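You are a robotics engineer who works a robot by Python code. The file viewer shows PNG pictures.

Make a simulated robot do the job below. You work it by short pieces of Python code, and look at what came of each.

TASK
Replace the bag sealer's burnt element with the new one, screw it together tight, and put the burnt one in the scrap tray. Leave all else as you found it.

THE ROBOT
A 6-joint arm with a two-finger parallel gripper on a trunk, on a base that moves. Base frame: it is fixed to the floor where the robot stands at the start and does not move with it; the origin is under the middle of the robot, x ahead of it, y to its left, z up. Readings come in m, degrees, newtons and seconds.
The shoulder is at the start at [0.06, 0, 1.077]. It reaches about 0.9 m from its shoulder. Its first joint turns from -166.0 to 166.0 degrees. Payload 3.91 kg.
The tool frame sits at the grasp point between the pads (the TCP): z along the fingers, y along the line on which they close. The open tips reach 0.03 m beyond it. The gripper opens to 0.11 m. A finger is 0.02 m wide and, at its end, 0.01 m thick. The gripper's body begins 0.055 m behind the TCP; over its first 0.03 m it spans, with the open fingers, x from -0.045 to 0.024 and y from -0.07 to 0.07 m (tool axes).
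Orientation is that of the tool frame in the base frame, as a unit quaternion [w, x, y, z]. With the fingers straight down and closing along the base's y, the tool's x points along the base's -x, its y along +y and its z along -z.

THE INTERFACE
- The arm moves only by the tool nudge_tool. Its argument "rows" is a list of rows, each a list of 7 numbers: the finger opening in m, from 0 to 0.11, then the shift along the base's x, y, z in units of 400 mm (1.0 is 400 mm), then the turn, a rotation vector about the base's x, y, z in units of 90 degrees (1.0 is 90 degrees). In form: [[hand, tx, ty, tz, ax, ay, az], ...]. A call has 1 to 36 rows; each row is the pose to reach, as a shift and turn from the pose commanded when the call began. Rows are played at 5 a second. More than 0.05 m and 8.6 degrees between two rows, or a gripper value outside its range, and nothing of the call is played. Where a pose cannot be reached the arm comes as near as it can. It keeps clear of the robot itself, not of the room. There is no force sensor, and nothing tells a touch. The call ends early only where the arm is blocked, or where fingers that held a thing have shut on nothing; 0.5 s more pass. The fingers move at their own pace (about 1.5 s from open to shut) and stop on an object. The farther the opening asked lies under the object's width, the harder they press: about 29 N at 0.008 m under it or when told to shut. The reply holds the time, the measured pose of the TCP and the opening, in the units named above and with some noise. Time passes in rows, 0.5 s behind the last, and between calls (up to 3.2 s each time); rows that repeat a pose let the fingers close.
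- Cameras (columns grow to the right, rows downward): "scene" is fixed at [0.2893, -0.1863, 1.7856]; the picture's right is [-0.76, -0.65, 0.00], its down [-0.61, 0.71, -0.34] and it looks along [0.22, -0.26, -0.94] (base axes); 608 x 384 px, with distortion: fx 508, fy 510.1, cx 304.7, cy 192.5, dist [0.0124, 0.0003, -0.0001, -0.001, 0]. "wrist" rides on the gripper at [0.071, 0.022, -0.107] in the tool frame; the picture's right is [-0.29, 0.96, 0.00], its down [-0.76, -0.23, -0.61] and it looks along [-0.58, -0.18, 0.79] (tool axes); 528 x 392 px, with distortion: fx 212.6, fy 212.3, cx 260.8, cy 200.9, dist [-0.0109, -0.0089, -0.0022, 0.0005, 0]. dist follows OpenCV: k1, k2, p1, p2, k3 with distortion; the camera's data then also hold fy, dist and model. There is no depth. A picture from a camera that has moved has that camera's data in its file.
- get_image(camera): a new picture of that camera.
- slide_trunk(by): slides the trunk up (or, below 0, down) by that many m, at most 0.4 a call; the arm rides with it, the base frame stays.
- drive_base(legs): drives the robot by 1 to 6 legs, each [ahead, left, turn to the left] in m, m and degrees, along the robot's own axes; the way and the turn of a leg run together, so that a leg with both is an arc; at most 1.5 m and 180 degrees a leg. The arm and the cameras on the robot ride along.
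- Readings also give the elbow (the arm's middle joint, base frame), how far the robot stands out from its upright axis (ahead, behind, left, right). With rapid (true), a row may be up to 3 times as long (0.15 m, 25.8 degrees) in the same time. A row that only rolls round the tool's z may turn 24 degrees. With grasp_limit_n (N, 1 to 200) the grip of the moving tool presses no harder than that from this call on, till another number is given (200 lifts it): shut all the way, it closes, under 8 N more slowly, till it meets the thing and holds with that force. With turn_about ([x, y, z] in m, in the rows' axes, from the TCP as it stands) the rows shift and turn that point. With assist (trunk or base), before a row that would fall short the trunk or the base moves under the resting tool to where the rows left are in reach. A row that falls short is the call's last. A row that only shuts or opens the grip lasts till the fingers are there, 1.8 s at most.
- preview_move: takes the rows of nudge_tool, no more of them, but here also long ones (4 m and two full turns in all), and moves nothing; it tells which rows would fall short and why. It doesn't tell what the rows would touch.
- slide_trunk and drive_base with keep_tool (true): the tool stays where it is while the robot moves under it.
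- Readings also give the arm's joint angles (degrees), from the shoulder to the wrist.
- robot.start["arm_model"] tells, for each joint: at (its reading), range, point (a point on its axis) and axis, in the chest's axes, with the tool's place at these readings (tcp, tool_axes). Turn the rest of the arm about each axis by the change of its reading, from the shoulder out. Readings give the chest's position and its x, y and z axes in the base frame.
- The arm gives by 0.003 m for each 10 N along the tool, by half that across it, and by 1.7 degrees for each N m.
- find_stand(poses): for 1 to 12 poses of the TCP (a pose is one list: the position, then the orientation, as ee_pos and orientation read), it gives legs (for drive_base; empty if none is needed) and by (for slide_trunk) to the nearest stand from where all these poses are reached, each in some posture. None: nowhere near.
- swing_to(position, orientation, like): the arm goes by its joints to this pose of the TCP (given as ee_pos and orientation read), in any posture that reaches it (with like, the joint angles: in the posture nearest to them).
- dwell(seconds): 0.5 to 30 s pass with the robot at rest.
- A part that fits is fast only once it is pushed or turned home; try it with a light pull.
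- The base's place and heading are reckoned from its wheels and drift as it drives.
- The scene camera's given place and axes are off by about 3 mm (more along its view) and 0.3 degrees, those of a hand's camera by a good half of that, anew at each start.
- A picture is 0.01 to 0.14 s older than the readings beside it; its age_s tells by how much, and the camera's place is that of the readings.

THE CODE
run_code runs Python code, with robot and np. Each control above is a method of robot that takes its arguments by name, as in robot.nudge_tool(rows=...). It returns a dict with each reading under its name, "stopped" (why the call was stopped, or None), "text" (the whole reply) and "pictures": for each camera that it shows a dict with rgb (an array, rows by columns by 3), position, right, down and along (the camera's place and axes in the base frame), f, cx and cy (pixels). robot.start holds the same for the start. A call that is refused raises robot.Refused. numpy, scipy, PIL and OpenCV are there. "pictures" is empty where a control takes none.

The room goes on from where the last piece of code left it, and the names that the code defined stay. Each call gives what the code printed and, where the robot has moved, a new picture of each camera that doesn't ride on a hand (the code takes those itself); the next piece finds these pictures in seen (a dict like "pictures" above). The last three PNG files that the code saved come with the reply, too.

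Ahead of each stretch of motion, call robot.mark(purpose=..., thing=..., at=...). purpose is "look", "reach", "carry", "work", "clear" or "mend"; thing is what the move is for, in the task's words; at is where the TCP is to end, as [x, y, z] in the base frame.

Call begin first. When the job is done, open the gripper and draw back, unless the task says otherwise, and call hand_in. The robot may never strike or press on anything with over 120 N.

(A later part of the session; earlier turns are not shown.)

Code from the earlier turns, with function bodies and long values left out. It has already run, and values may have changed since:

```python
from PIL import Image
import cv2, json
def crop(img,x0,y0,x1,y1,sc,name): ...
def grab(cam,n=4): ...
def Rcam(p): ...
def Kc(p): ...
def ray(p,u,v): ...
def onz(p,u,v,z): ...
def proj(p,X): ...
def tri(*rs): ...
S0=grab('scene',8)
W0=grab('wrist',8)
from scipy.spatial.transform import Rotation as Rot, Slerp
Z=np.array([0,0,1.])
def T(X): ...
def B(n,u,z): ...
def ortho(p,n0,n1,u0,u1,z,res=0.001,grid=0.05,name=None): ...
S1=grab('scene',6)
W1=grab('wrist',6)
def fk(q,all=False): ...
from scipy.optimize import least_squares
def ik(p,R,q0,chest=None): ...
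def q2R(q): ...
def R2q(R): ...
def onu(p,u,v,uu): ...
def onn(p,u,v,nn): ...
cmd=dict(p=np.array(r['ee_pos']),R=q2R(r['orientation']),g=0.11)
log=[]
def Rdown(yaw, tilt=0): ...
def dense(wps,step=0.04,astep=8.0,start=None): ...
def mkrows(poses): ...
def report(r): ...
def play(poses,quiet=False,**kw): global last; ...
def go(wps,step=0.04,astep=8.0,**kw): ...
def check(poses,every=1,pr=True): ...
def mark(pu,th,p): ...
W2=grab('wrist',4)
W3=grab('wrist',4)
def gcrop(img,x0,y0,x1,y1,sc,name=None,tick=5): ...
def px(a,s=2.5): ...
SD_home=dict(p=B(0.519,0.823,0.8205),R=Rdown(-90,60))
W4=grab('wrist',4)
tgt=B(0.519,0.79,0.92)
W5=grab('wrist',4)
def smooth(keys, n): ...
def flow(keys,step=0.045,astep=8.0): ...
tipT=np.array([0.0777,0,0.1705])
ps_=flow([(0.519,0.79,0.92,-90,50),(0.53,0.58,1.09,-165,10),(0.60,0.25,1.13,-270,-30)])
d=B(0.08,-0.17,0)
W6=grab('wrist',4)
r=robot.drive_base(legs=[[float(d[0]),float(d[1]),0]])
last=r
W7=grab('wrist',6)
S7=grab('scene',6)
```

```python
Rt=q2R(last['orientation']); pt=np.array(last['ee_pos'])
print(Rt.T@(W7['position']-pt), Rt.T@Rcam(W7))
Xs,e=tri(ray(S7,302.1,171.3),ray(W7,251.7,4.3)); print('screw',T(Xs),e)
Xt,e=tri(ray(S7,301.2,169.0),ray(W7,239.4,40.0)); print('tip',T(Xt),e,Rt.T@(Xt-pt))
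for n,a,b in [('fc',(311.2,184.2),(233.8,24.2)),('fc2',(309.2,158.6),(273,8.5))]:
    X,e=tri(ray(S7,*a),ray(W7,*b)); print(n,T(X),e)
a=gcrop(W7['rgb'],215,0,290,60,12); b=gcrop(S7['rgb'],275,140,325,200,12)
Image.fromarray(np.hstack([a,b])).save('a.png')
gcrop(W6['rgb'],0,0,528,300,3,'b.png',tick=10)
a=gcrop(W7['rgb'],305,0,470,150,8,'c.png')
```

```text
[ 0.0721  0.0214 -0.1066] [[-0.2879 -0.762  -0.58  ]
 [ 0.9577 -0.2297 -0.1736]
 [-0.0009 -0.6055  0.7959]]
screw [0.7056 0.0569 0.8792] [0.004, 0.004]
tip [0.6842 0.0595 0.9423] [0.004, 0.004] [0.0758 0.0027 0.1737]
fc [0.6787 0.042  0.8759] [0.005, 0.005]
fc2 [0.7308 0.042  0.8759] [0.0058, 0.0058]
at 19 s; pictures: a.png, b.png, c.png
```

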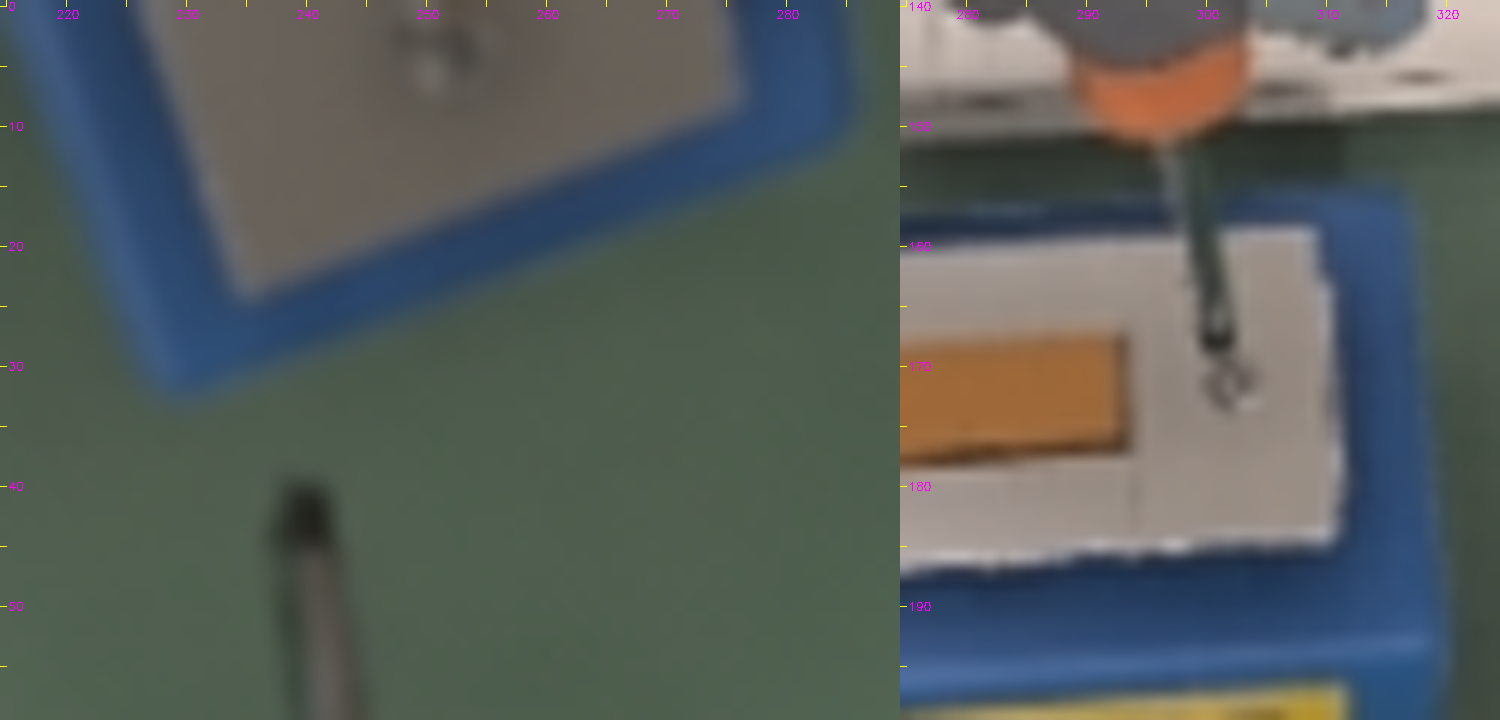

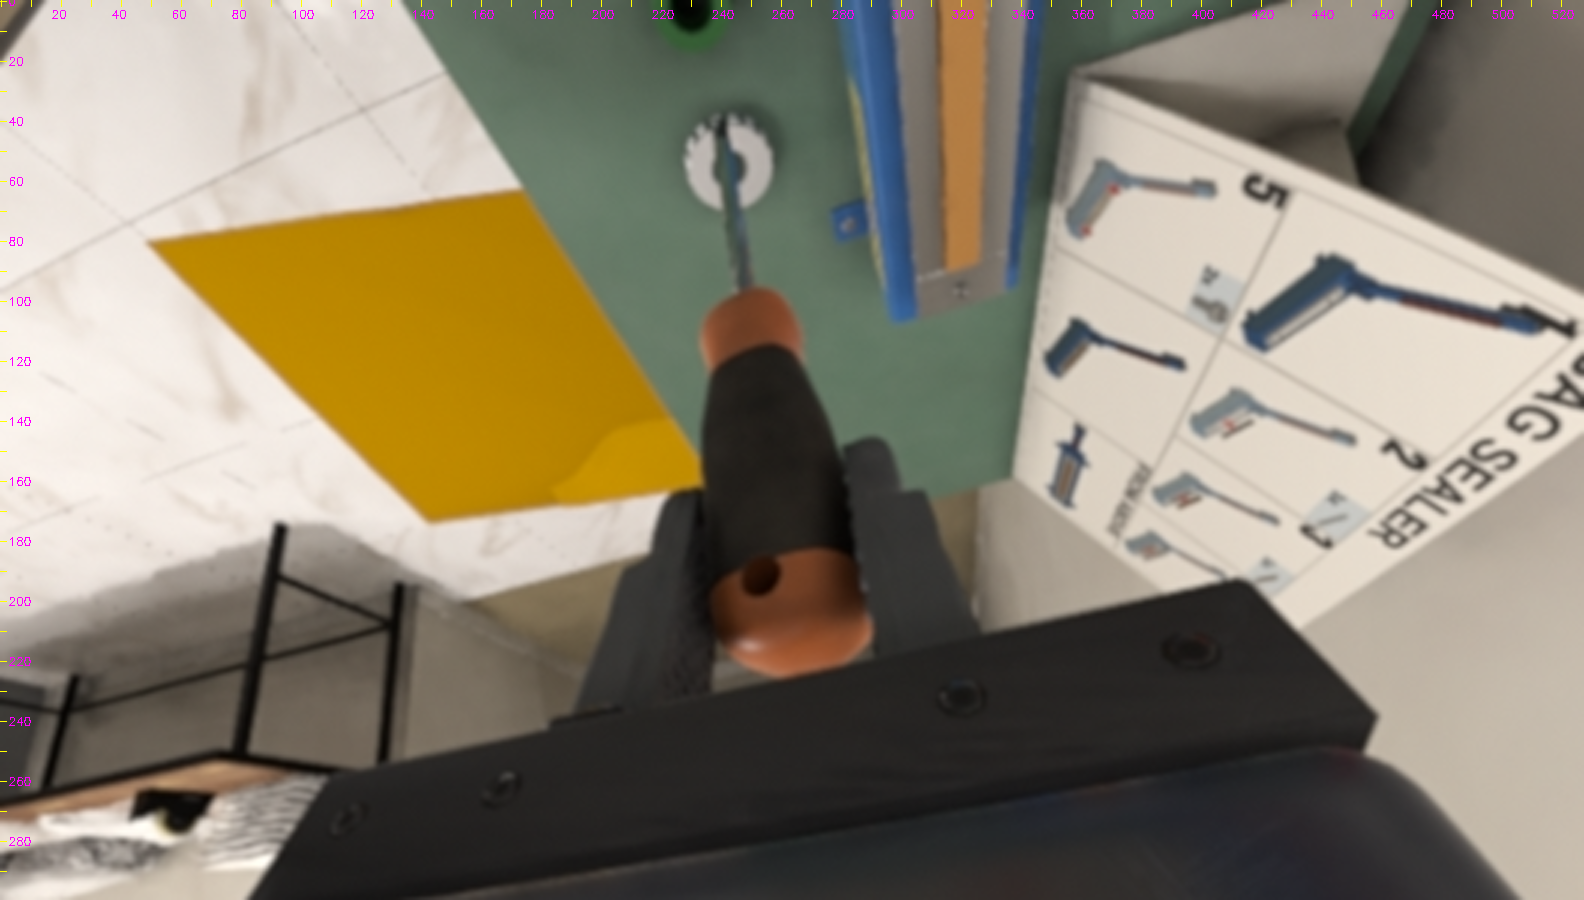

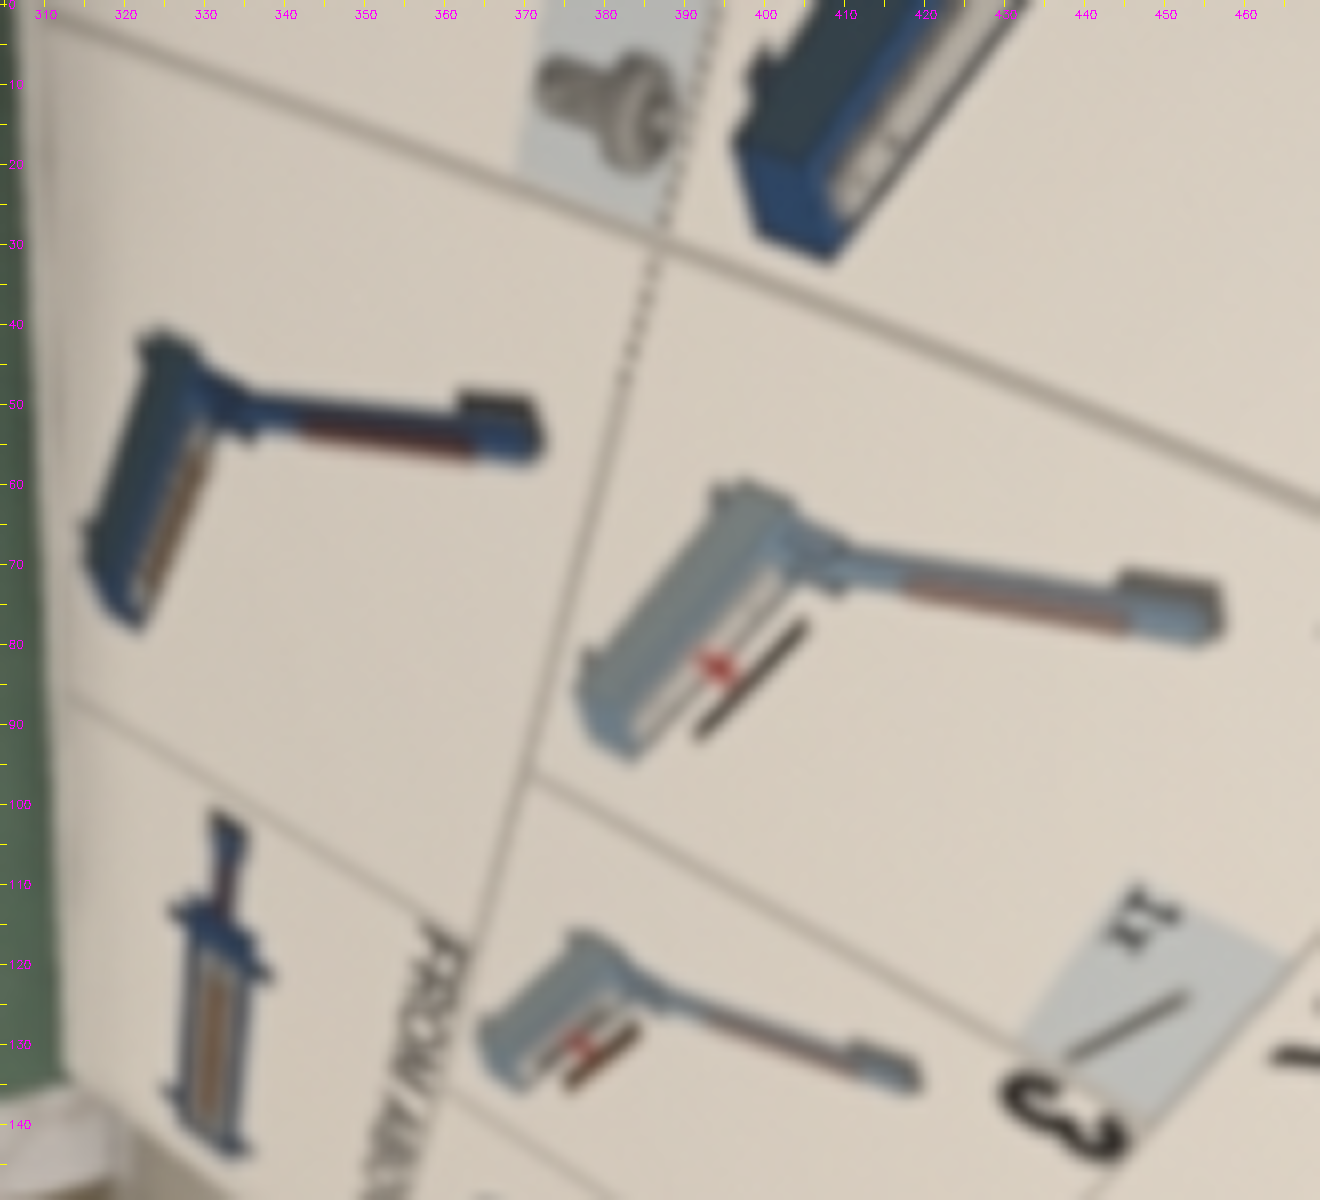

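```python
CT=Rt.T@(W7['position']-pt); CR=Rt.T@Rcam(W7)
# nominal camera-in-tool, averaged over several readings
cs=[];rs=[]
for Wp,rr in [(W2,log[0][1]),(W3,log[1][1]),(W4,log[2][1]),(W5,log[3][1]),(W6,log[4][1]),(W7,last),(W0,robot.start)]:
    R_=q2R(rr['orientation']); cs.append(R_.T@(Wp['position']-np.array(rr['ee_pos']))); rs.append(R_.T@Rcam(Wp))
print(np.array(cs)); CR=Rot.from_matrix(rs).mean().as_matrix(); print(CR); print(np.degrees((Rot.from_matrix(rs)*Rot.from_matrix(CR).inv()).as_rotvec()))
def sheet(items,name,h=9,sc=12,cols=7):
    tiles=[]
    for lab,p,(u,v) in items:
        M=np.array([[1/sc,0,u-h+.5/sc],[0,1/sc,v-h+.5/sc]])
        t=cv2.warpAffine(p['rgb'],M,(2*h*sc,2*h*sc),flags=cv2.INTER_CUBIC|cv2.WARP_INVERSE_MAP).copy()
        lo,hi=np.percentile(t,[0.5,99.8]); t=np.clip((t.astype(float)-lo)/(hi-lo+1)*255,0,255).astype(np.uint8)
        c=h*sc; cv2.drawMarker(t,(c,c),(255,0,0),cv2.MARKER_CROSS,8,1); cv2.putText(t,lab,(2,12),0,.45,(255,255,0),1); tiles.append(t)
    while len(tiles)%cols: tiles.append(np.zeros_like(tiles[0]))
    Image.fromarray(np.vstack([np.hstack(tiles[i:i+cols]) for i in range(0,len(tiles),cols)])).save(name)
PIC=dict(S=S0,S1=S1,S7=S7,W0=W0,W1=W1,W2=W2,W3=W3,W6=W6,W7=W7)
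OBS=[('S','scrR',302.1,171.3),('S','scrL',178.5,180),('S','footR',300.4,210.8),('S','footL',171.2,219.8),('S','white',269.7,241.7),('S','green',228.7,240.3),('S','eL',384.3,255.4),('S','eR',474.9,249.1),('S','mat',57.7,321.5),('S','orange',49.4,226.6),
('S','fFR',311.2,184.2),('S','fBR',309.4,158.3),('S','fFL',170.8,193),('S','wFR',293.4,177.2),('S','wBR',293.0,166.8),('S','wFL',187.8,184.4),
('W0','eL',259.2,204.8),('W0','eR',164.8,164.8),
('W1','scrR',47.4,168),('W1','scrL',211.6,227.6),('W1','footR',90,117.8),('W1','footL',245.8,185.4),('W1','green',192,133.2),('W1','white',138.3,101.2),('W1','fFR',35,147.5),('W1','fFL',226.6,219.6),('W1','wFR',60.8,167),('W1','wFL',203.2,220.8),
('W3','mat',274.9,2.9),('W3','orange',150.5,50.9),
('W6','scrR',320,96.3),('W6','footR',282.5,73.8),('W6','white',242.5,55.5),('W6','fFR',305.3,105.3),('W6','fBR',335,95.3),('W6','wFR',314.7,90.6),('W6','wBR',326,86.8),
('W7','scrR',251.2,4.3),('W7','eL',194,103),('W7','eR',226,150),('W7','fFR',234.4,24.8),('W7','fBR',276.8,8.6)]
sheet([(a+' '+b,PIC[a],(u,v)) for a,b,u,v in OBS],'a.png')
```

```text
[[ 0.0718  0.023  -0.1075]
 [ 0.0699  0.0199 -0.108 ]
 [ 0.0728  0.0228 -0.1065]
 [ 0.0715  0.0218 -0.1067]
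 [ 0.0704  0.0199 -0.1077]
 [ 0.0721  0.0214 -0.1066]
 [ 0.0714  0.0207 -0.1052]]
[[-0.2889 -0.7605 -0.5816]
 [ 0.9574 -0.23   -0.1747]
 [-0.0009 -0.6073  0.7945]]
[[ 0.1334  0.0361  0.0905]
 [-0.0102 -0.0609  0.0167]
 [-0.0265  0.0267 -0.0008]
 [ 0.0614 -0.0514 -0.0266]
 [-0.0426 -0.0245 -0.0126]
 [-0.0396  0.1223 -0.0569]
 [-0.0758 -0.0483 -0.0103]]
at 19 s; pictures: a.png
```

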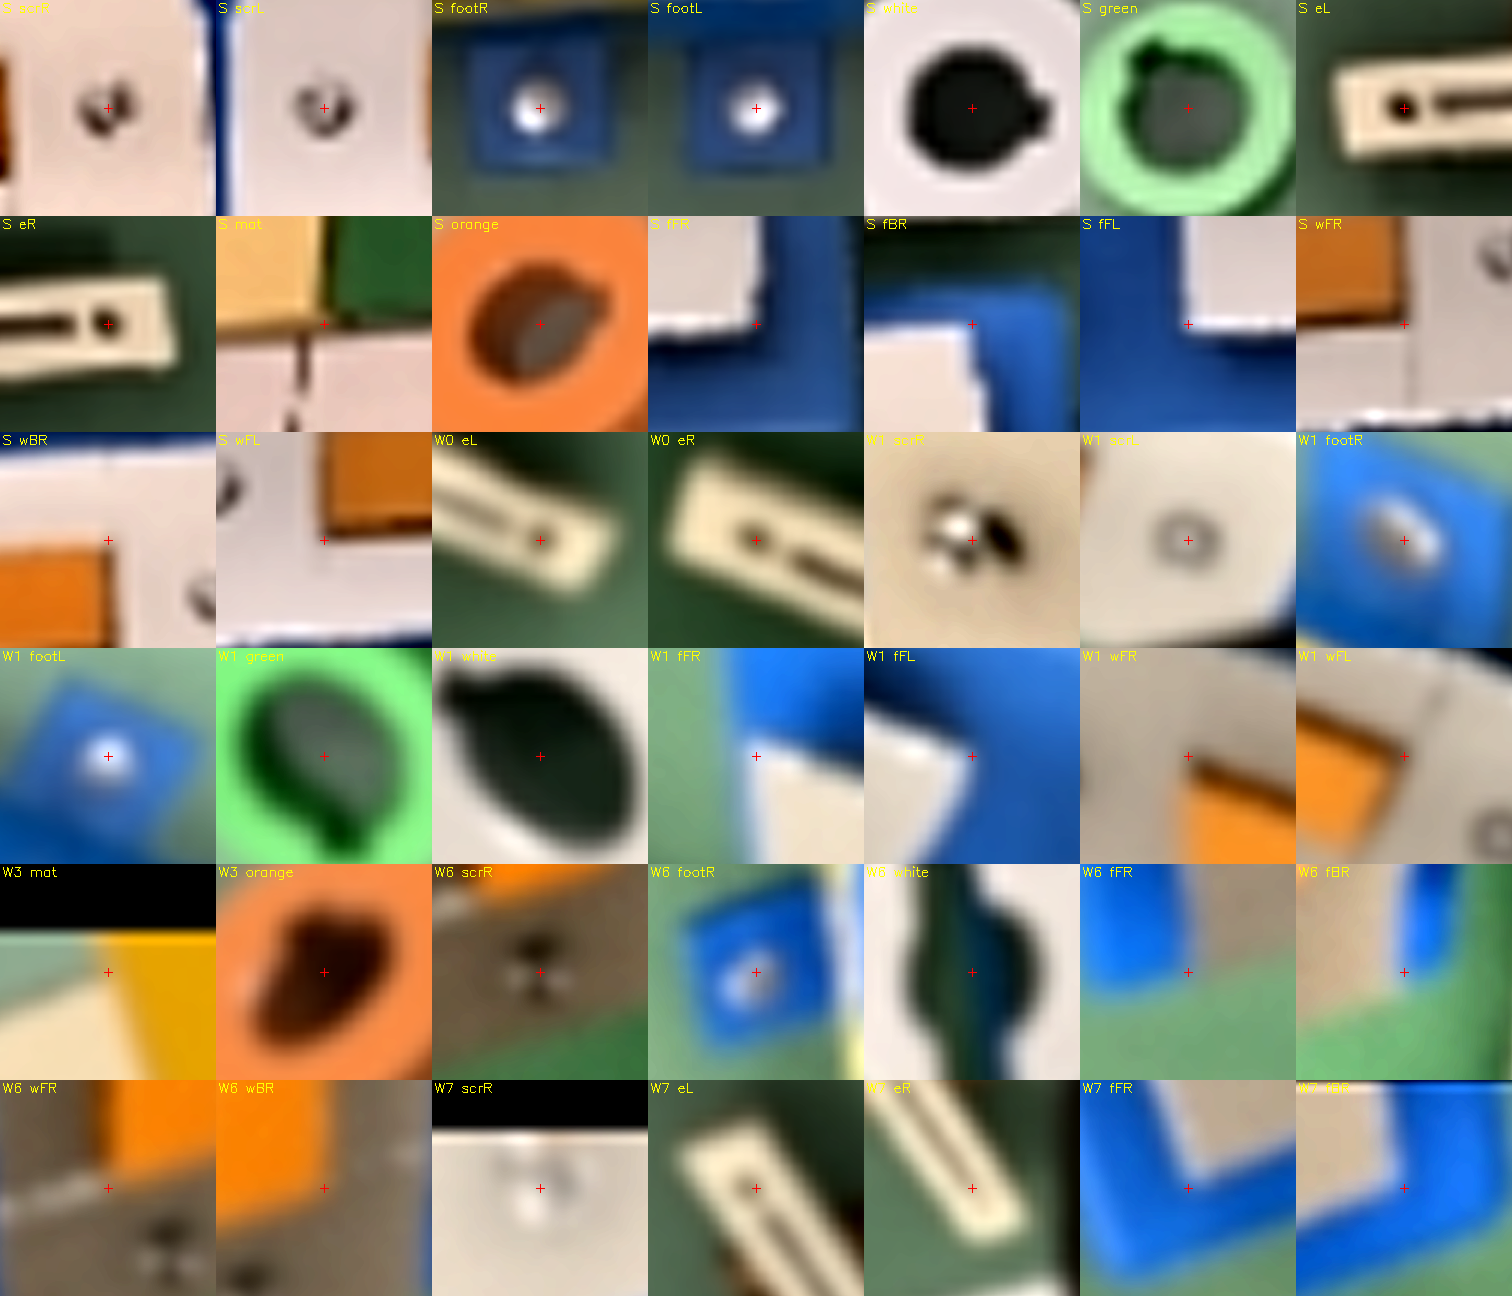

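```python
CT=np.array([0.0713,0.0216,-0.107])
def toolpose(p): R=Rcam(p)@CR.T; return np.array(p['position'])-R@CT,R
STAND=dict(W0=0,W1=1,W2=1,W3=1,W6=1,W7=2)
fix={('W7','eL'):(193.2,102.9),('W7','eR'):(226.4,149.8),('W7','fFR'):(234.8,24.6),('W7','fBR'):(276.8,8.0),('S','wBR'):(293.2,167.2),('W6','wBR'):(326.4,87.5),('W1','fFR'):(34.2,145.6),('W3','mat'):(274.5,3.2)}
OBS=[(a,b)+fix.get((a,b),(u,v)) for a,b,u,v in OBS]
OBS+=[('W2','hole')+px((677,397)),('W3','hole')+px((681,532)),('W2','b2')+px((415,403)),('W3','b2')+px((331,541)),('W2','c3')+px((394,387)),('W3','c3')+px((318,523)),('S7','tip7',301.0,169.0),('W7','tip7',239.6,39.8)]
BA={}
def rv(v): return Rot.from_rotvec(v).as_matrix()
def setcam(p,pos,R): q=dict(p); q['position']=pos; q['right'],q['down'],q['along']=R.T; return q
def bundle(OBS,ref=2,pr=True):
    ws=sorted({o[0] for o in OBS if o[0][0]=='W'}); ls=sorted({o[1] for o in OBS}); sts=sorted({0}|{STAND[w] for w in ws})
    L0=np.array([tri(*[ray(PIC[o[0]],o[2],o[3]) for o in OBS if o[1]==l])[0] for l in ls])
    nw,ns=len(ws),len(sts); d2r=np.pi/180
    def unpack(x):
        sc=x[:6]*np.r_[.003,.003,.005,[.3*d2r]*3]; wm=x[6:12]*np.r_[.0017,.0017,.0025,[.18*d2r]*3]
        st=np.cumsum(x[12:12+3*ns].reshape(ns,3)*[.002,.002,.15*d2r],0); st=st-st[sts.index(ref)]
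        wp=x[12+3*ns:12+3*ns+6*nw].reshape(nw,6)*np.r_[[.0008]*3,[.15*d2r]*3]; L=L0+x[12+3*ns+6*nw:].reshape(-1,3)*.005
        def dr(s,pos,R):
            Rz=rv([0,0,st[sts.index(s)][2]]); c=np.array([.3,.1,0]); return Rz@(pos-c)+c+np.r_[st[sts.index(s)][:2],0],Rz@R
        cams={}; cams['S']=setcam(S0,*dr(0,S0['position']+Rcam(S0)@sc[:3],Rcam(S0)@rv(sc[3:])))
        for w,e in zip(ws,wp):
            p,R=toolpose(PIC[w]); p=p+e[:3]; R=rv(e[3:])@R
            cams[w]=setcam(PIC[w],*dr(STAND[w],p+R@(CT+CR@wm[:3]),R@CR@rv(wm[3:])))
        return cams,L,sc,wm,st
    grp={}
    for o in OBS: grp.setdefault('S' if o[0][0]=='S' else o[0],[]).append(o)
    def f(x):
        cams,L,*_=unpack(x); res=[x[:12+3*ns+6*nw]]
        for k,os_ in grp.items(): res.append(((proj(cams[k],L[[ls.index(o[1]) for o in os_]])-np.array([o[2:4] for o in os_]))/0.4).ravel())
        return np.concatenate(res)
    s=least_squares(f,np.zeros(12+3*ns+6*nw+3*len(ls)),loss='soft_l1',f_scale=2)
    cams,L,sc,wm,st=unpack(s.x); C=np.linalg.inv(s.jac.T@s.jac); sd=np.sqrt(np.diag(C))[12+3*ns+6*nw:].reshape(-1,3)*5
    BA.update(cams=cams,L=dict(zip(ls,L)),CT=CT+CR@wm[:3],CR=CR@rv(wm[3:]))
    rr=s.fun[12+3*ns+6*nw:].reshape(-1,2)*.4; oo=[o for v in grp.values() for o in v]
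    print('rms px',rr.std(),'big',[(o[:2],np.round(e,1)) for o,e in zip(oo,rr) if np.abs(e).max()>.8]); print('scene',s.x[:6],'wrist',s.x[6:12],'stands',st)
    if pr:
        for l,X,e in zip(ls,L,sd): print(l,T(X),np.round(e,1))
def SC(p): return setcam(p,BA['cams']['S']['position'],Rcam(BA['cams']['S']))
def WC(p,pose=None):
    t,R=toolpose(p) if pose is None else pose; return setcam(p,t+R@BA['CT'],R@BA['CR'])
def WT(p): return setcam(p,BA['CT'],BA['CR'])
bundle(OBS)
print(cmd['R'].T@(BA['L']['tip7']-cmd['p']))
```

```text
rms px 0.19808783155832485 big []
scene [-0.3942  0.4424  0.7567 -0.6747 -0.4714  0.4864] wrist [ 0.1914  0.4304 -0.122  -0.9928  1.1583 -0.0142] stands [[ 0.0011  0.0009 -0.0027]
 [ 0.0009 -0.0004 -0.0014]
 [ 0.      0.      0.    ]]
b2 [0.6741 0.7941 0.8122] [2.7 2.4 2.5]
c3 [0.684  0.7827 0.8089] [2.7 2.5 2.6]
eL [ 0.5429 -0.0902  0.815 ] [1.8 1.5 3.1]
eR [ 0.5438 -0.2675  0.8111] [2.2 2.  3.6]
fBR [0.7322 0.0415 0.8727] [1.4 1.6 2.9]
fFL [0.6802 0.3101 0.8724] [2.3 1.7 3.9]
fFR [0.6767 0.0422 0.8759] [1.4 1.4 2.7]
footL [0.6505 0.3266 0.799 ] [2.9 1.7 6. ]
footR [0.6491 0.0661 0.8036] [1.4 1.6 3.2]
green [0.5961 0.2103 0.8118] [1.6 1.7 4.5]
hole [0.5233 0.8292 0.8275] [2.2 2.  2.5]
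mat [0.468  0.5365 0.7966] [2.  1.9 1.6]
orange [0.6483 0.5609 0.8148] [2.  2.1 1.6]
scrL [0.7031 0.294  0.8784] [2.1 1.7 3.7]
scrR [0.7028 0.058  0.8796] [1.4 1.4 2.7]
tip7 [0.6822 0.0607 0.9427] [1.4 1.3 2.6]
wBR [0.7128 0.0743 0.8814] [1.5 1.6 2.8]
wFL [0.6917 0.276  0.8816] [2.  1.7 3.6]
wFR [0.6924 0.075  0.8796] [1.4 1.6 2.7]
white [0.5873 0.1305 0.8114] [1.4 1.4 3.1]
[0.0767 0.0007 0.1728]
at 19 s; pictures: none, as the robot has not moved
```

```python
tipT=np.array([0.0767,0.0007,0.1728])
R1=Rdown(90,-27.5); tp=B(0.703,0.0578,0.888)
mark('reach','right screw',tp-R1@tipT)
r=go([(tp+Z*0.02-R1@tipT,R1,None,0.025),(tp-R1@tipT,None,None,0.01)])
W8=grab('wrist',8); S8=grab('scene',8)
def zoom(p,u,v,h=20,sc=16,marks=(),stretch=True):
    u=int(round(u));v=int(round(v)); im=cv2.copyMakeBorder(p['rgb'],0,h,0,h,cv2.BORDER_REPLICATE); x0=max(0,u-h);y0=max(0,v-h)
    if stretch:
        lo,hi=np.percentile(im[y0:y0+2*h,x0:x0+2*h],[0.2,99.9]); im=np.clip((im.astype(float)-lo)/(hi-lo+1)*255,0,255).astype(np.uint8)
    c=gcrop(im,x0,y0,x0+2*h,y0+2*h,sc)
    for m in marks: cv2.drawMarker(c,(int((m[0]-x0+.5)*sc),int((m[1]-y0+.5)*sc)),(255,0,0),cv2.MARKER_CROSS,8,1)
    return c
def save(name,*ims): Image.fromarray(np.hstack(ims)).save(name)
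X=BA['L']['scrR']; mw=proj(WC(W8),X); ms=proj(SC(S8),X); print(mw,ms)
save('a.png',zoom(W8,*mw[0],h=25,sc=16,marks=mw),zoom(S8,*ms[0],h=20,sc=20,marks=ms))
```

```text
t 20.3 cmd [0.7023 0.0696 1.0767] err mm [-0.8  0.3  0.3] deg [-0.14 -0.27  0.03] g 0.0326 q [64.9, 33.4, 0.0, 75.7, -29.0, 63.8, 81.6] stop None
[[240.0788  34.3452]] [[302.0732 171.4877]]
at 20 s; pictures: scene, a.png
```

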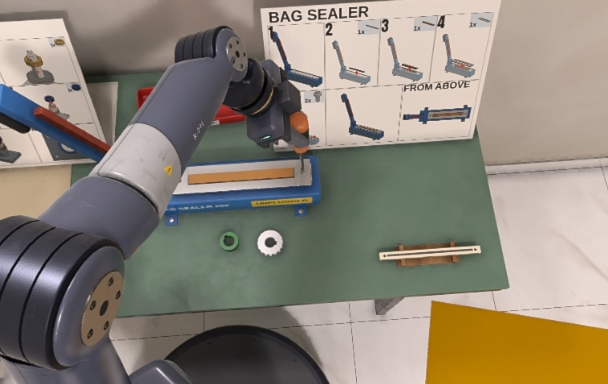

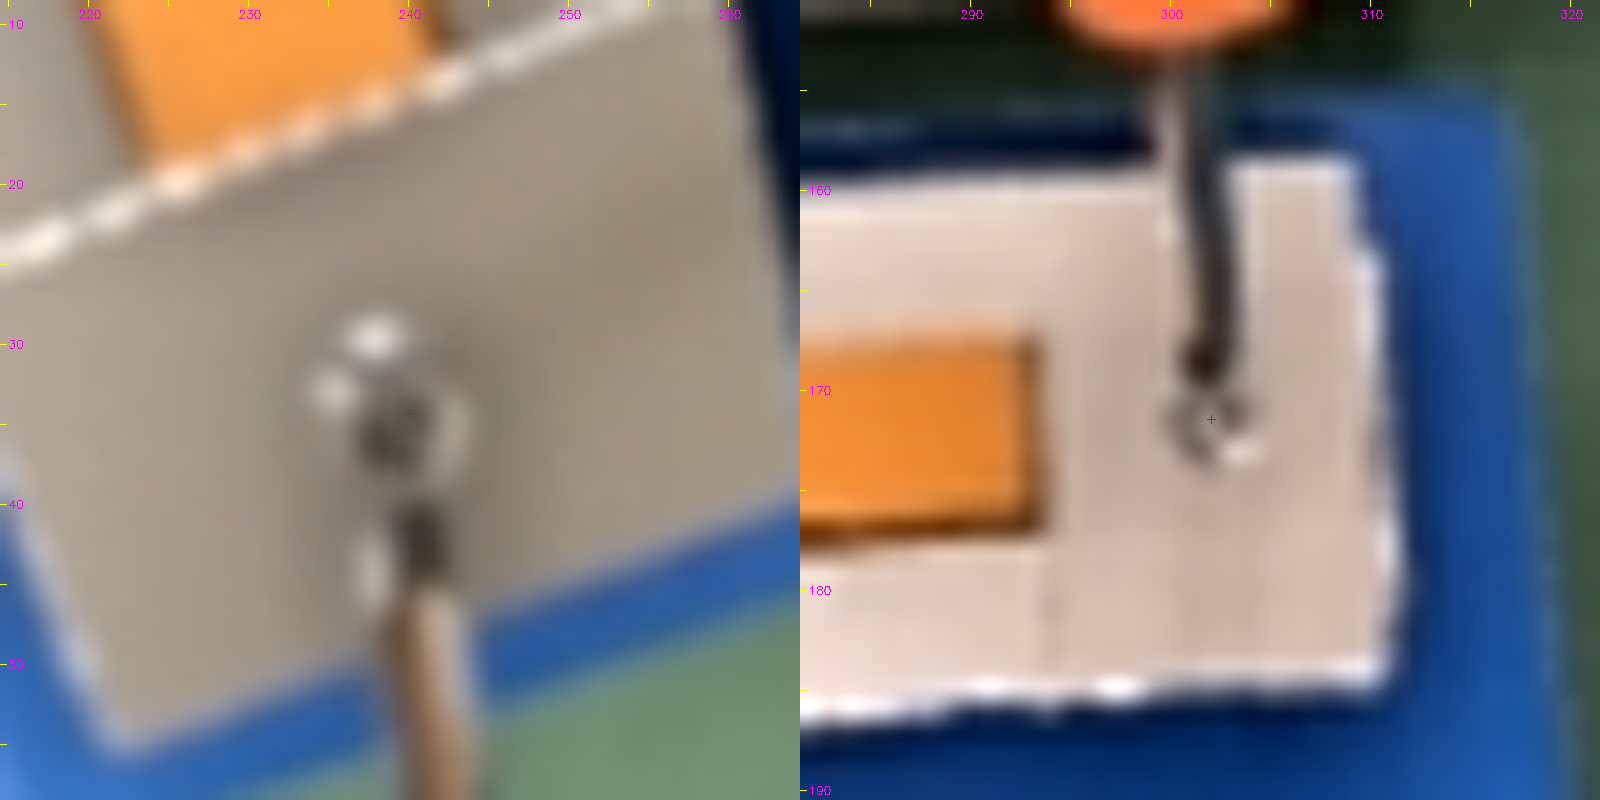

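```python
def tri2(S,a,W,b): return tri(ray(SC(S),*a),ray(WC(W),*b))
Xt,e=tri2(S8,(301.7,169.6),W8,(239.5,39.8)); print(T(Xt),e)
Xs,e=tri2(S8,(302.0,171.2),W8,(239.0,35.0)); print(T(Xs),e, T(Xs-Xt))
tp=B(0.703,0.0580,0.878)
mark('work','right screw',tp-R1@tipT)
r=go([(tp-R1@tipT,None,None,0.003)])
W9=grab('wrist',8); S9=grab('scene',8)
save('a.png',zoom(W9,240,34,h=25,sc=16),zoom(S9,302,171,h=20,sc=20))
```

```text
[0.7016 0.0589 0.8915] [0.0003, 0.0003]
[0.702  0.0585 0.882 ] [0.0005, 0.0005] [ 0.0004 -0.0004 -0.0095]
t 21.3 cmd [0.7023 0.0698 1.0667] err mm [ 0.4  1.6 -0.3] deg [-0.07 -0.39  0.17] g 0.0326 q [64.9, 34.0, 0.0, 76.7, -29.4, 62.2, 82.6] stop None
at 21 s; pictures: scene, a.png
```

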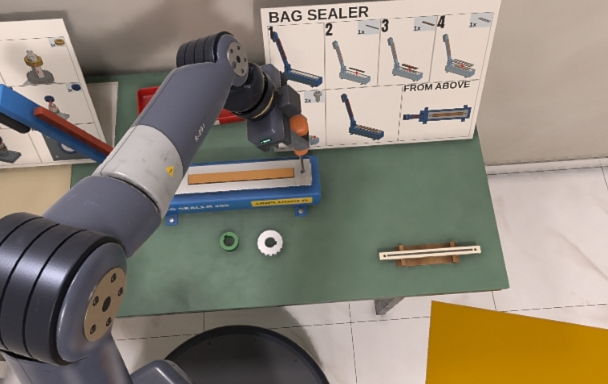

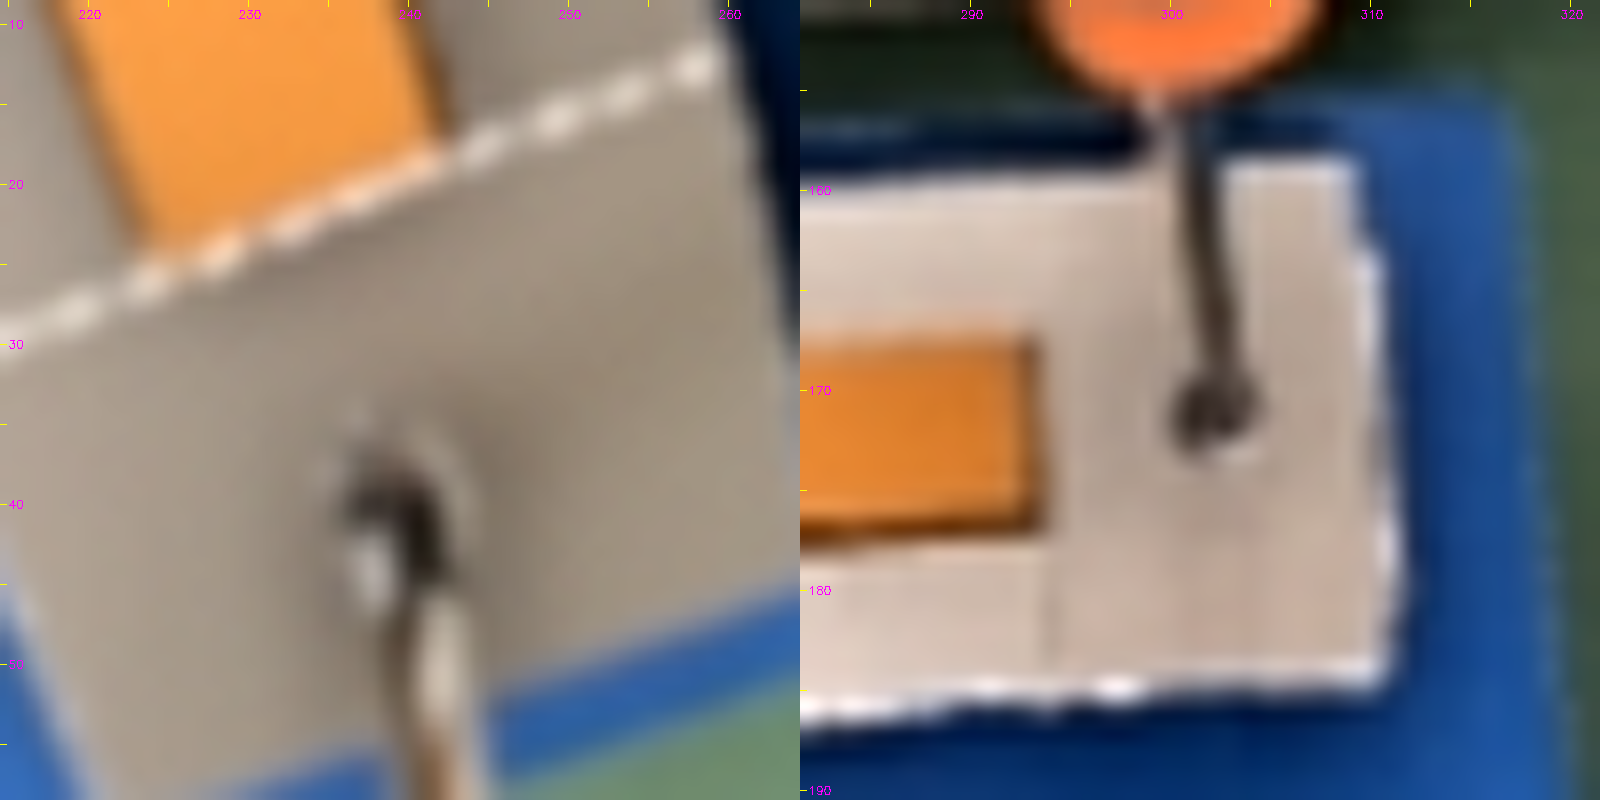

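```python
c0=np.array([-0.0042,0.0007,0.0175]); L0=np.linalg.norm(tipT-c0); print(L0)
SR=B(0.703,0.0580,0.875)
def piv(s,S=SR,yaw=90):
    a=np.radians(27.5+(1.4-27.5)*s); t=c0+(L0-0.008*s)*np.array([np.sin(a),0,np.cos(a)]); R=Rdown(yaw,-27.5*(1-s))
    return (S-R@t,R,0.0),t
mark('work','screwdriver',piv(1)[0][0])
r=play([piv(s)[0] for s in [0,0,0.06,0.16,0.28,0.4]],grasp_limit_n=2.5)
W10=grab('wrist',6); S10=grab('scene',6)
mw=proj(WT(W10),piv(.4)[1]); print(mw)
save('a.png',zoom(W10,*mw[0],h=25,sc=16,marks=mw),zoom(S10,302,171,h=20,sc=20))
save('b.png',gcrop(W9['rgb'],170,0,370,260,4,tick=10),gcrop(W10['rgb'],170,0,370,260,4,tick=10))
```

```text
0.17510825223272602
t 22.9 cmd [0.7023 0.0653 1.0625] err mm [-1.   0.7 -0.1] deg [-0.16  0.04  0.22] g 0.0329 q [69.3, 35.7, 0.0, 72.0, -16.6, 66.3, 71.7] stop None
[[248.6406  69.8246]]
at 23 s; pictures: scene, a.png, b.png
```

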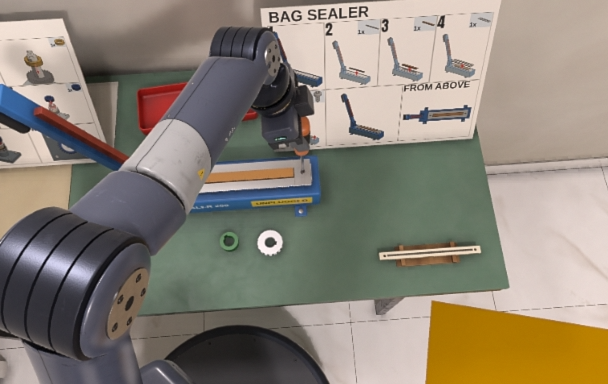

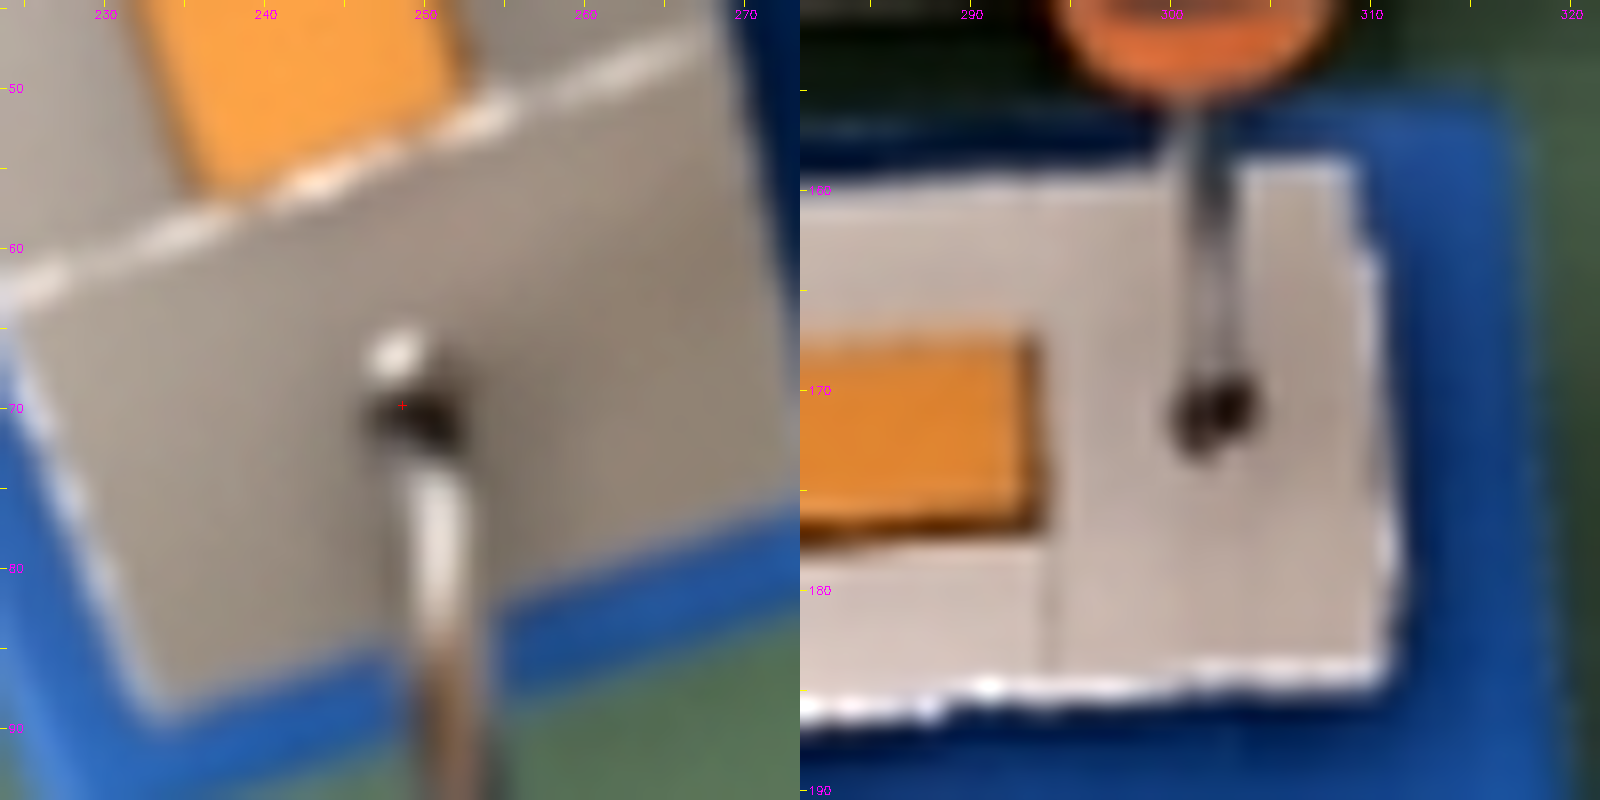

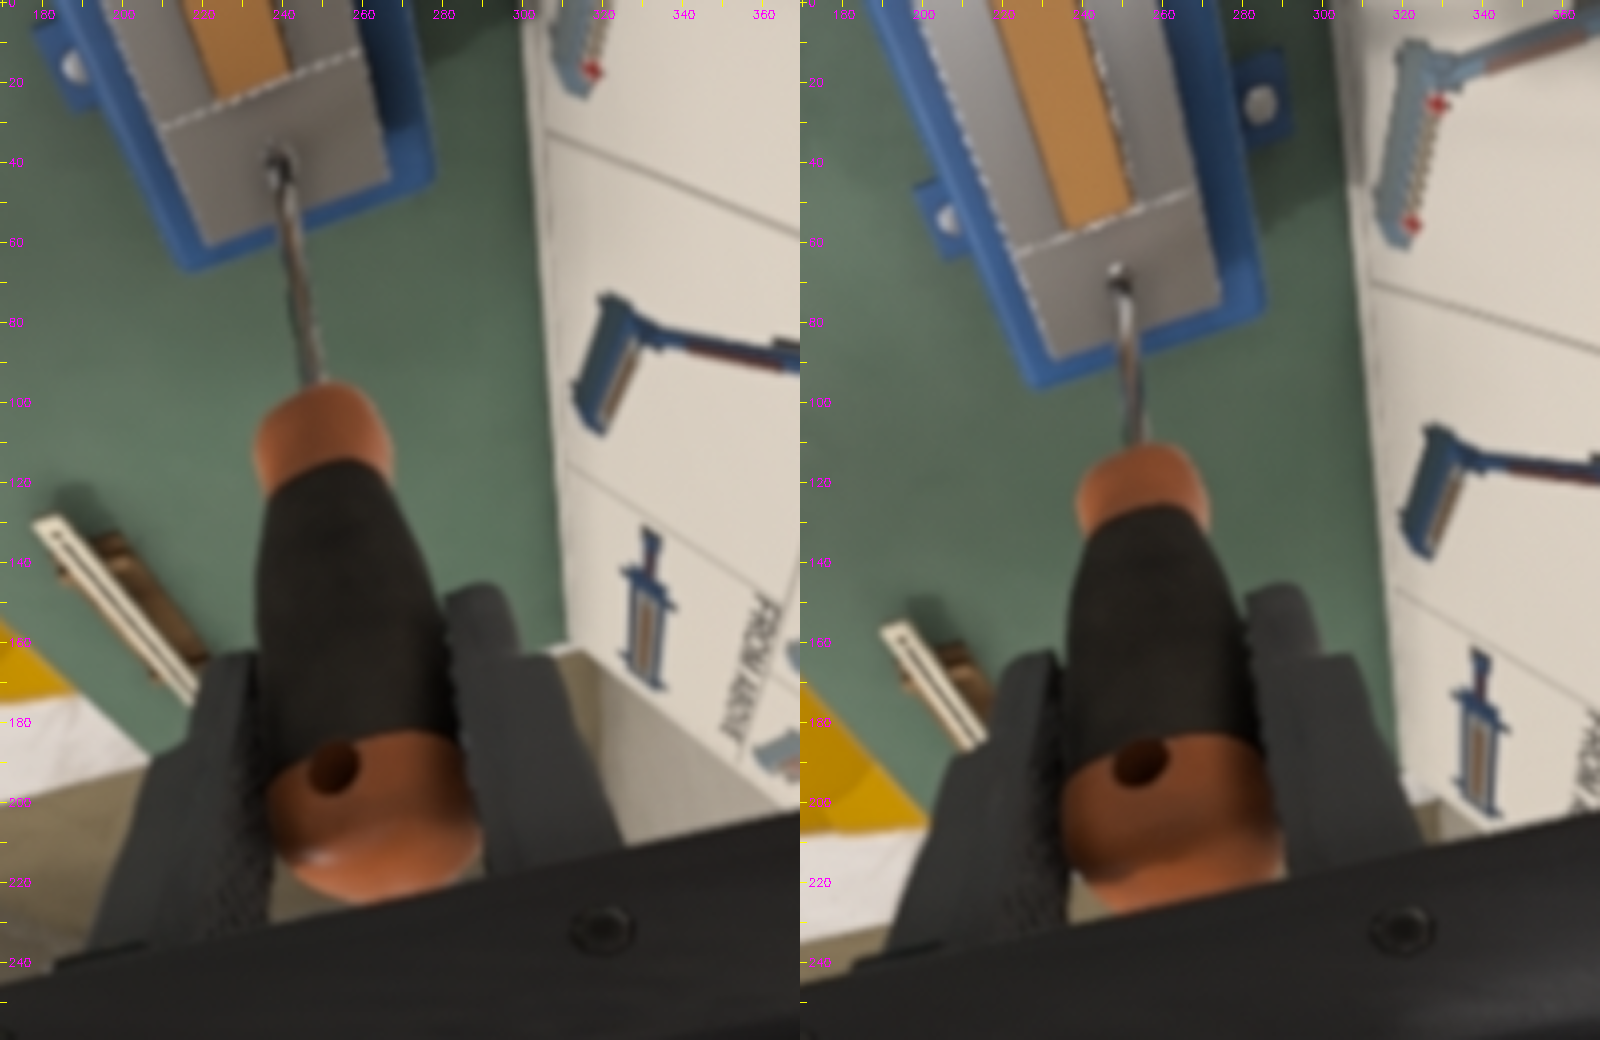

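```python
r=play([piv(s)[0] for s in [0.48,0.6,0.72,0.84,0.94,1.0]])
W11=grab('wrist',6); S11=grab('scene',6)
mw=proj(WT(W11),piv(1)[1]); print(mw)
save('a.png',zoom(W11,*mw[0],h=25,sc=16,marks=mw),zoom(S11,302,171,h=20,sc=20))
save('b.png',gcrop(W11['rgb'],170,0,370,260,4,tick=10),gcrop(S11['rgb'],220,0,420,260,4,tick=10))
```

```text
t 24.6 cmd [0.7023 0.0581 1.0596] err mm [0.1 0.  0.1] deg [-0.13 -0.32  0.21] g 0.0329 q [75.9, 39.8, 0.0, 64.3, 0.1, 75.6, 59.1] stop None
[[260.0795 109.1681]]
at 25 s; pictures: scene, a.png, b.png
```

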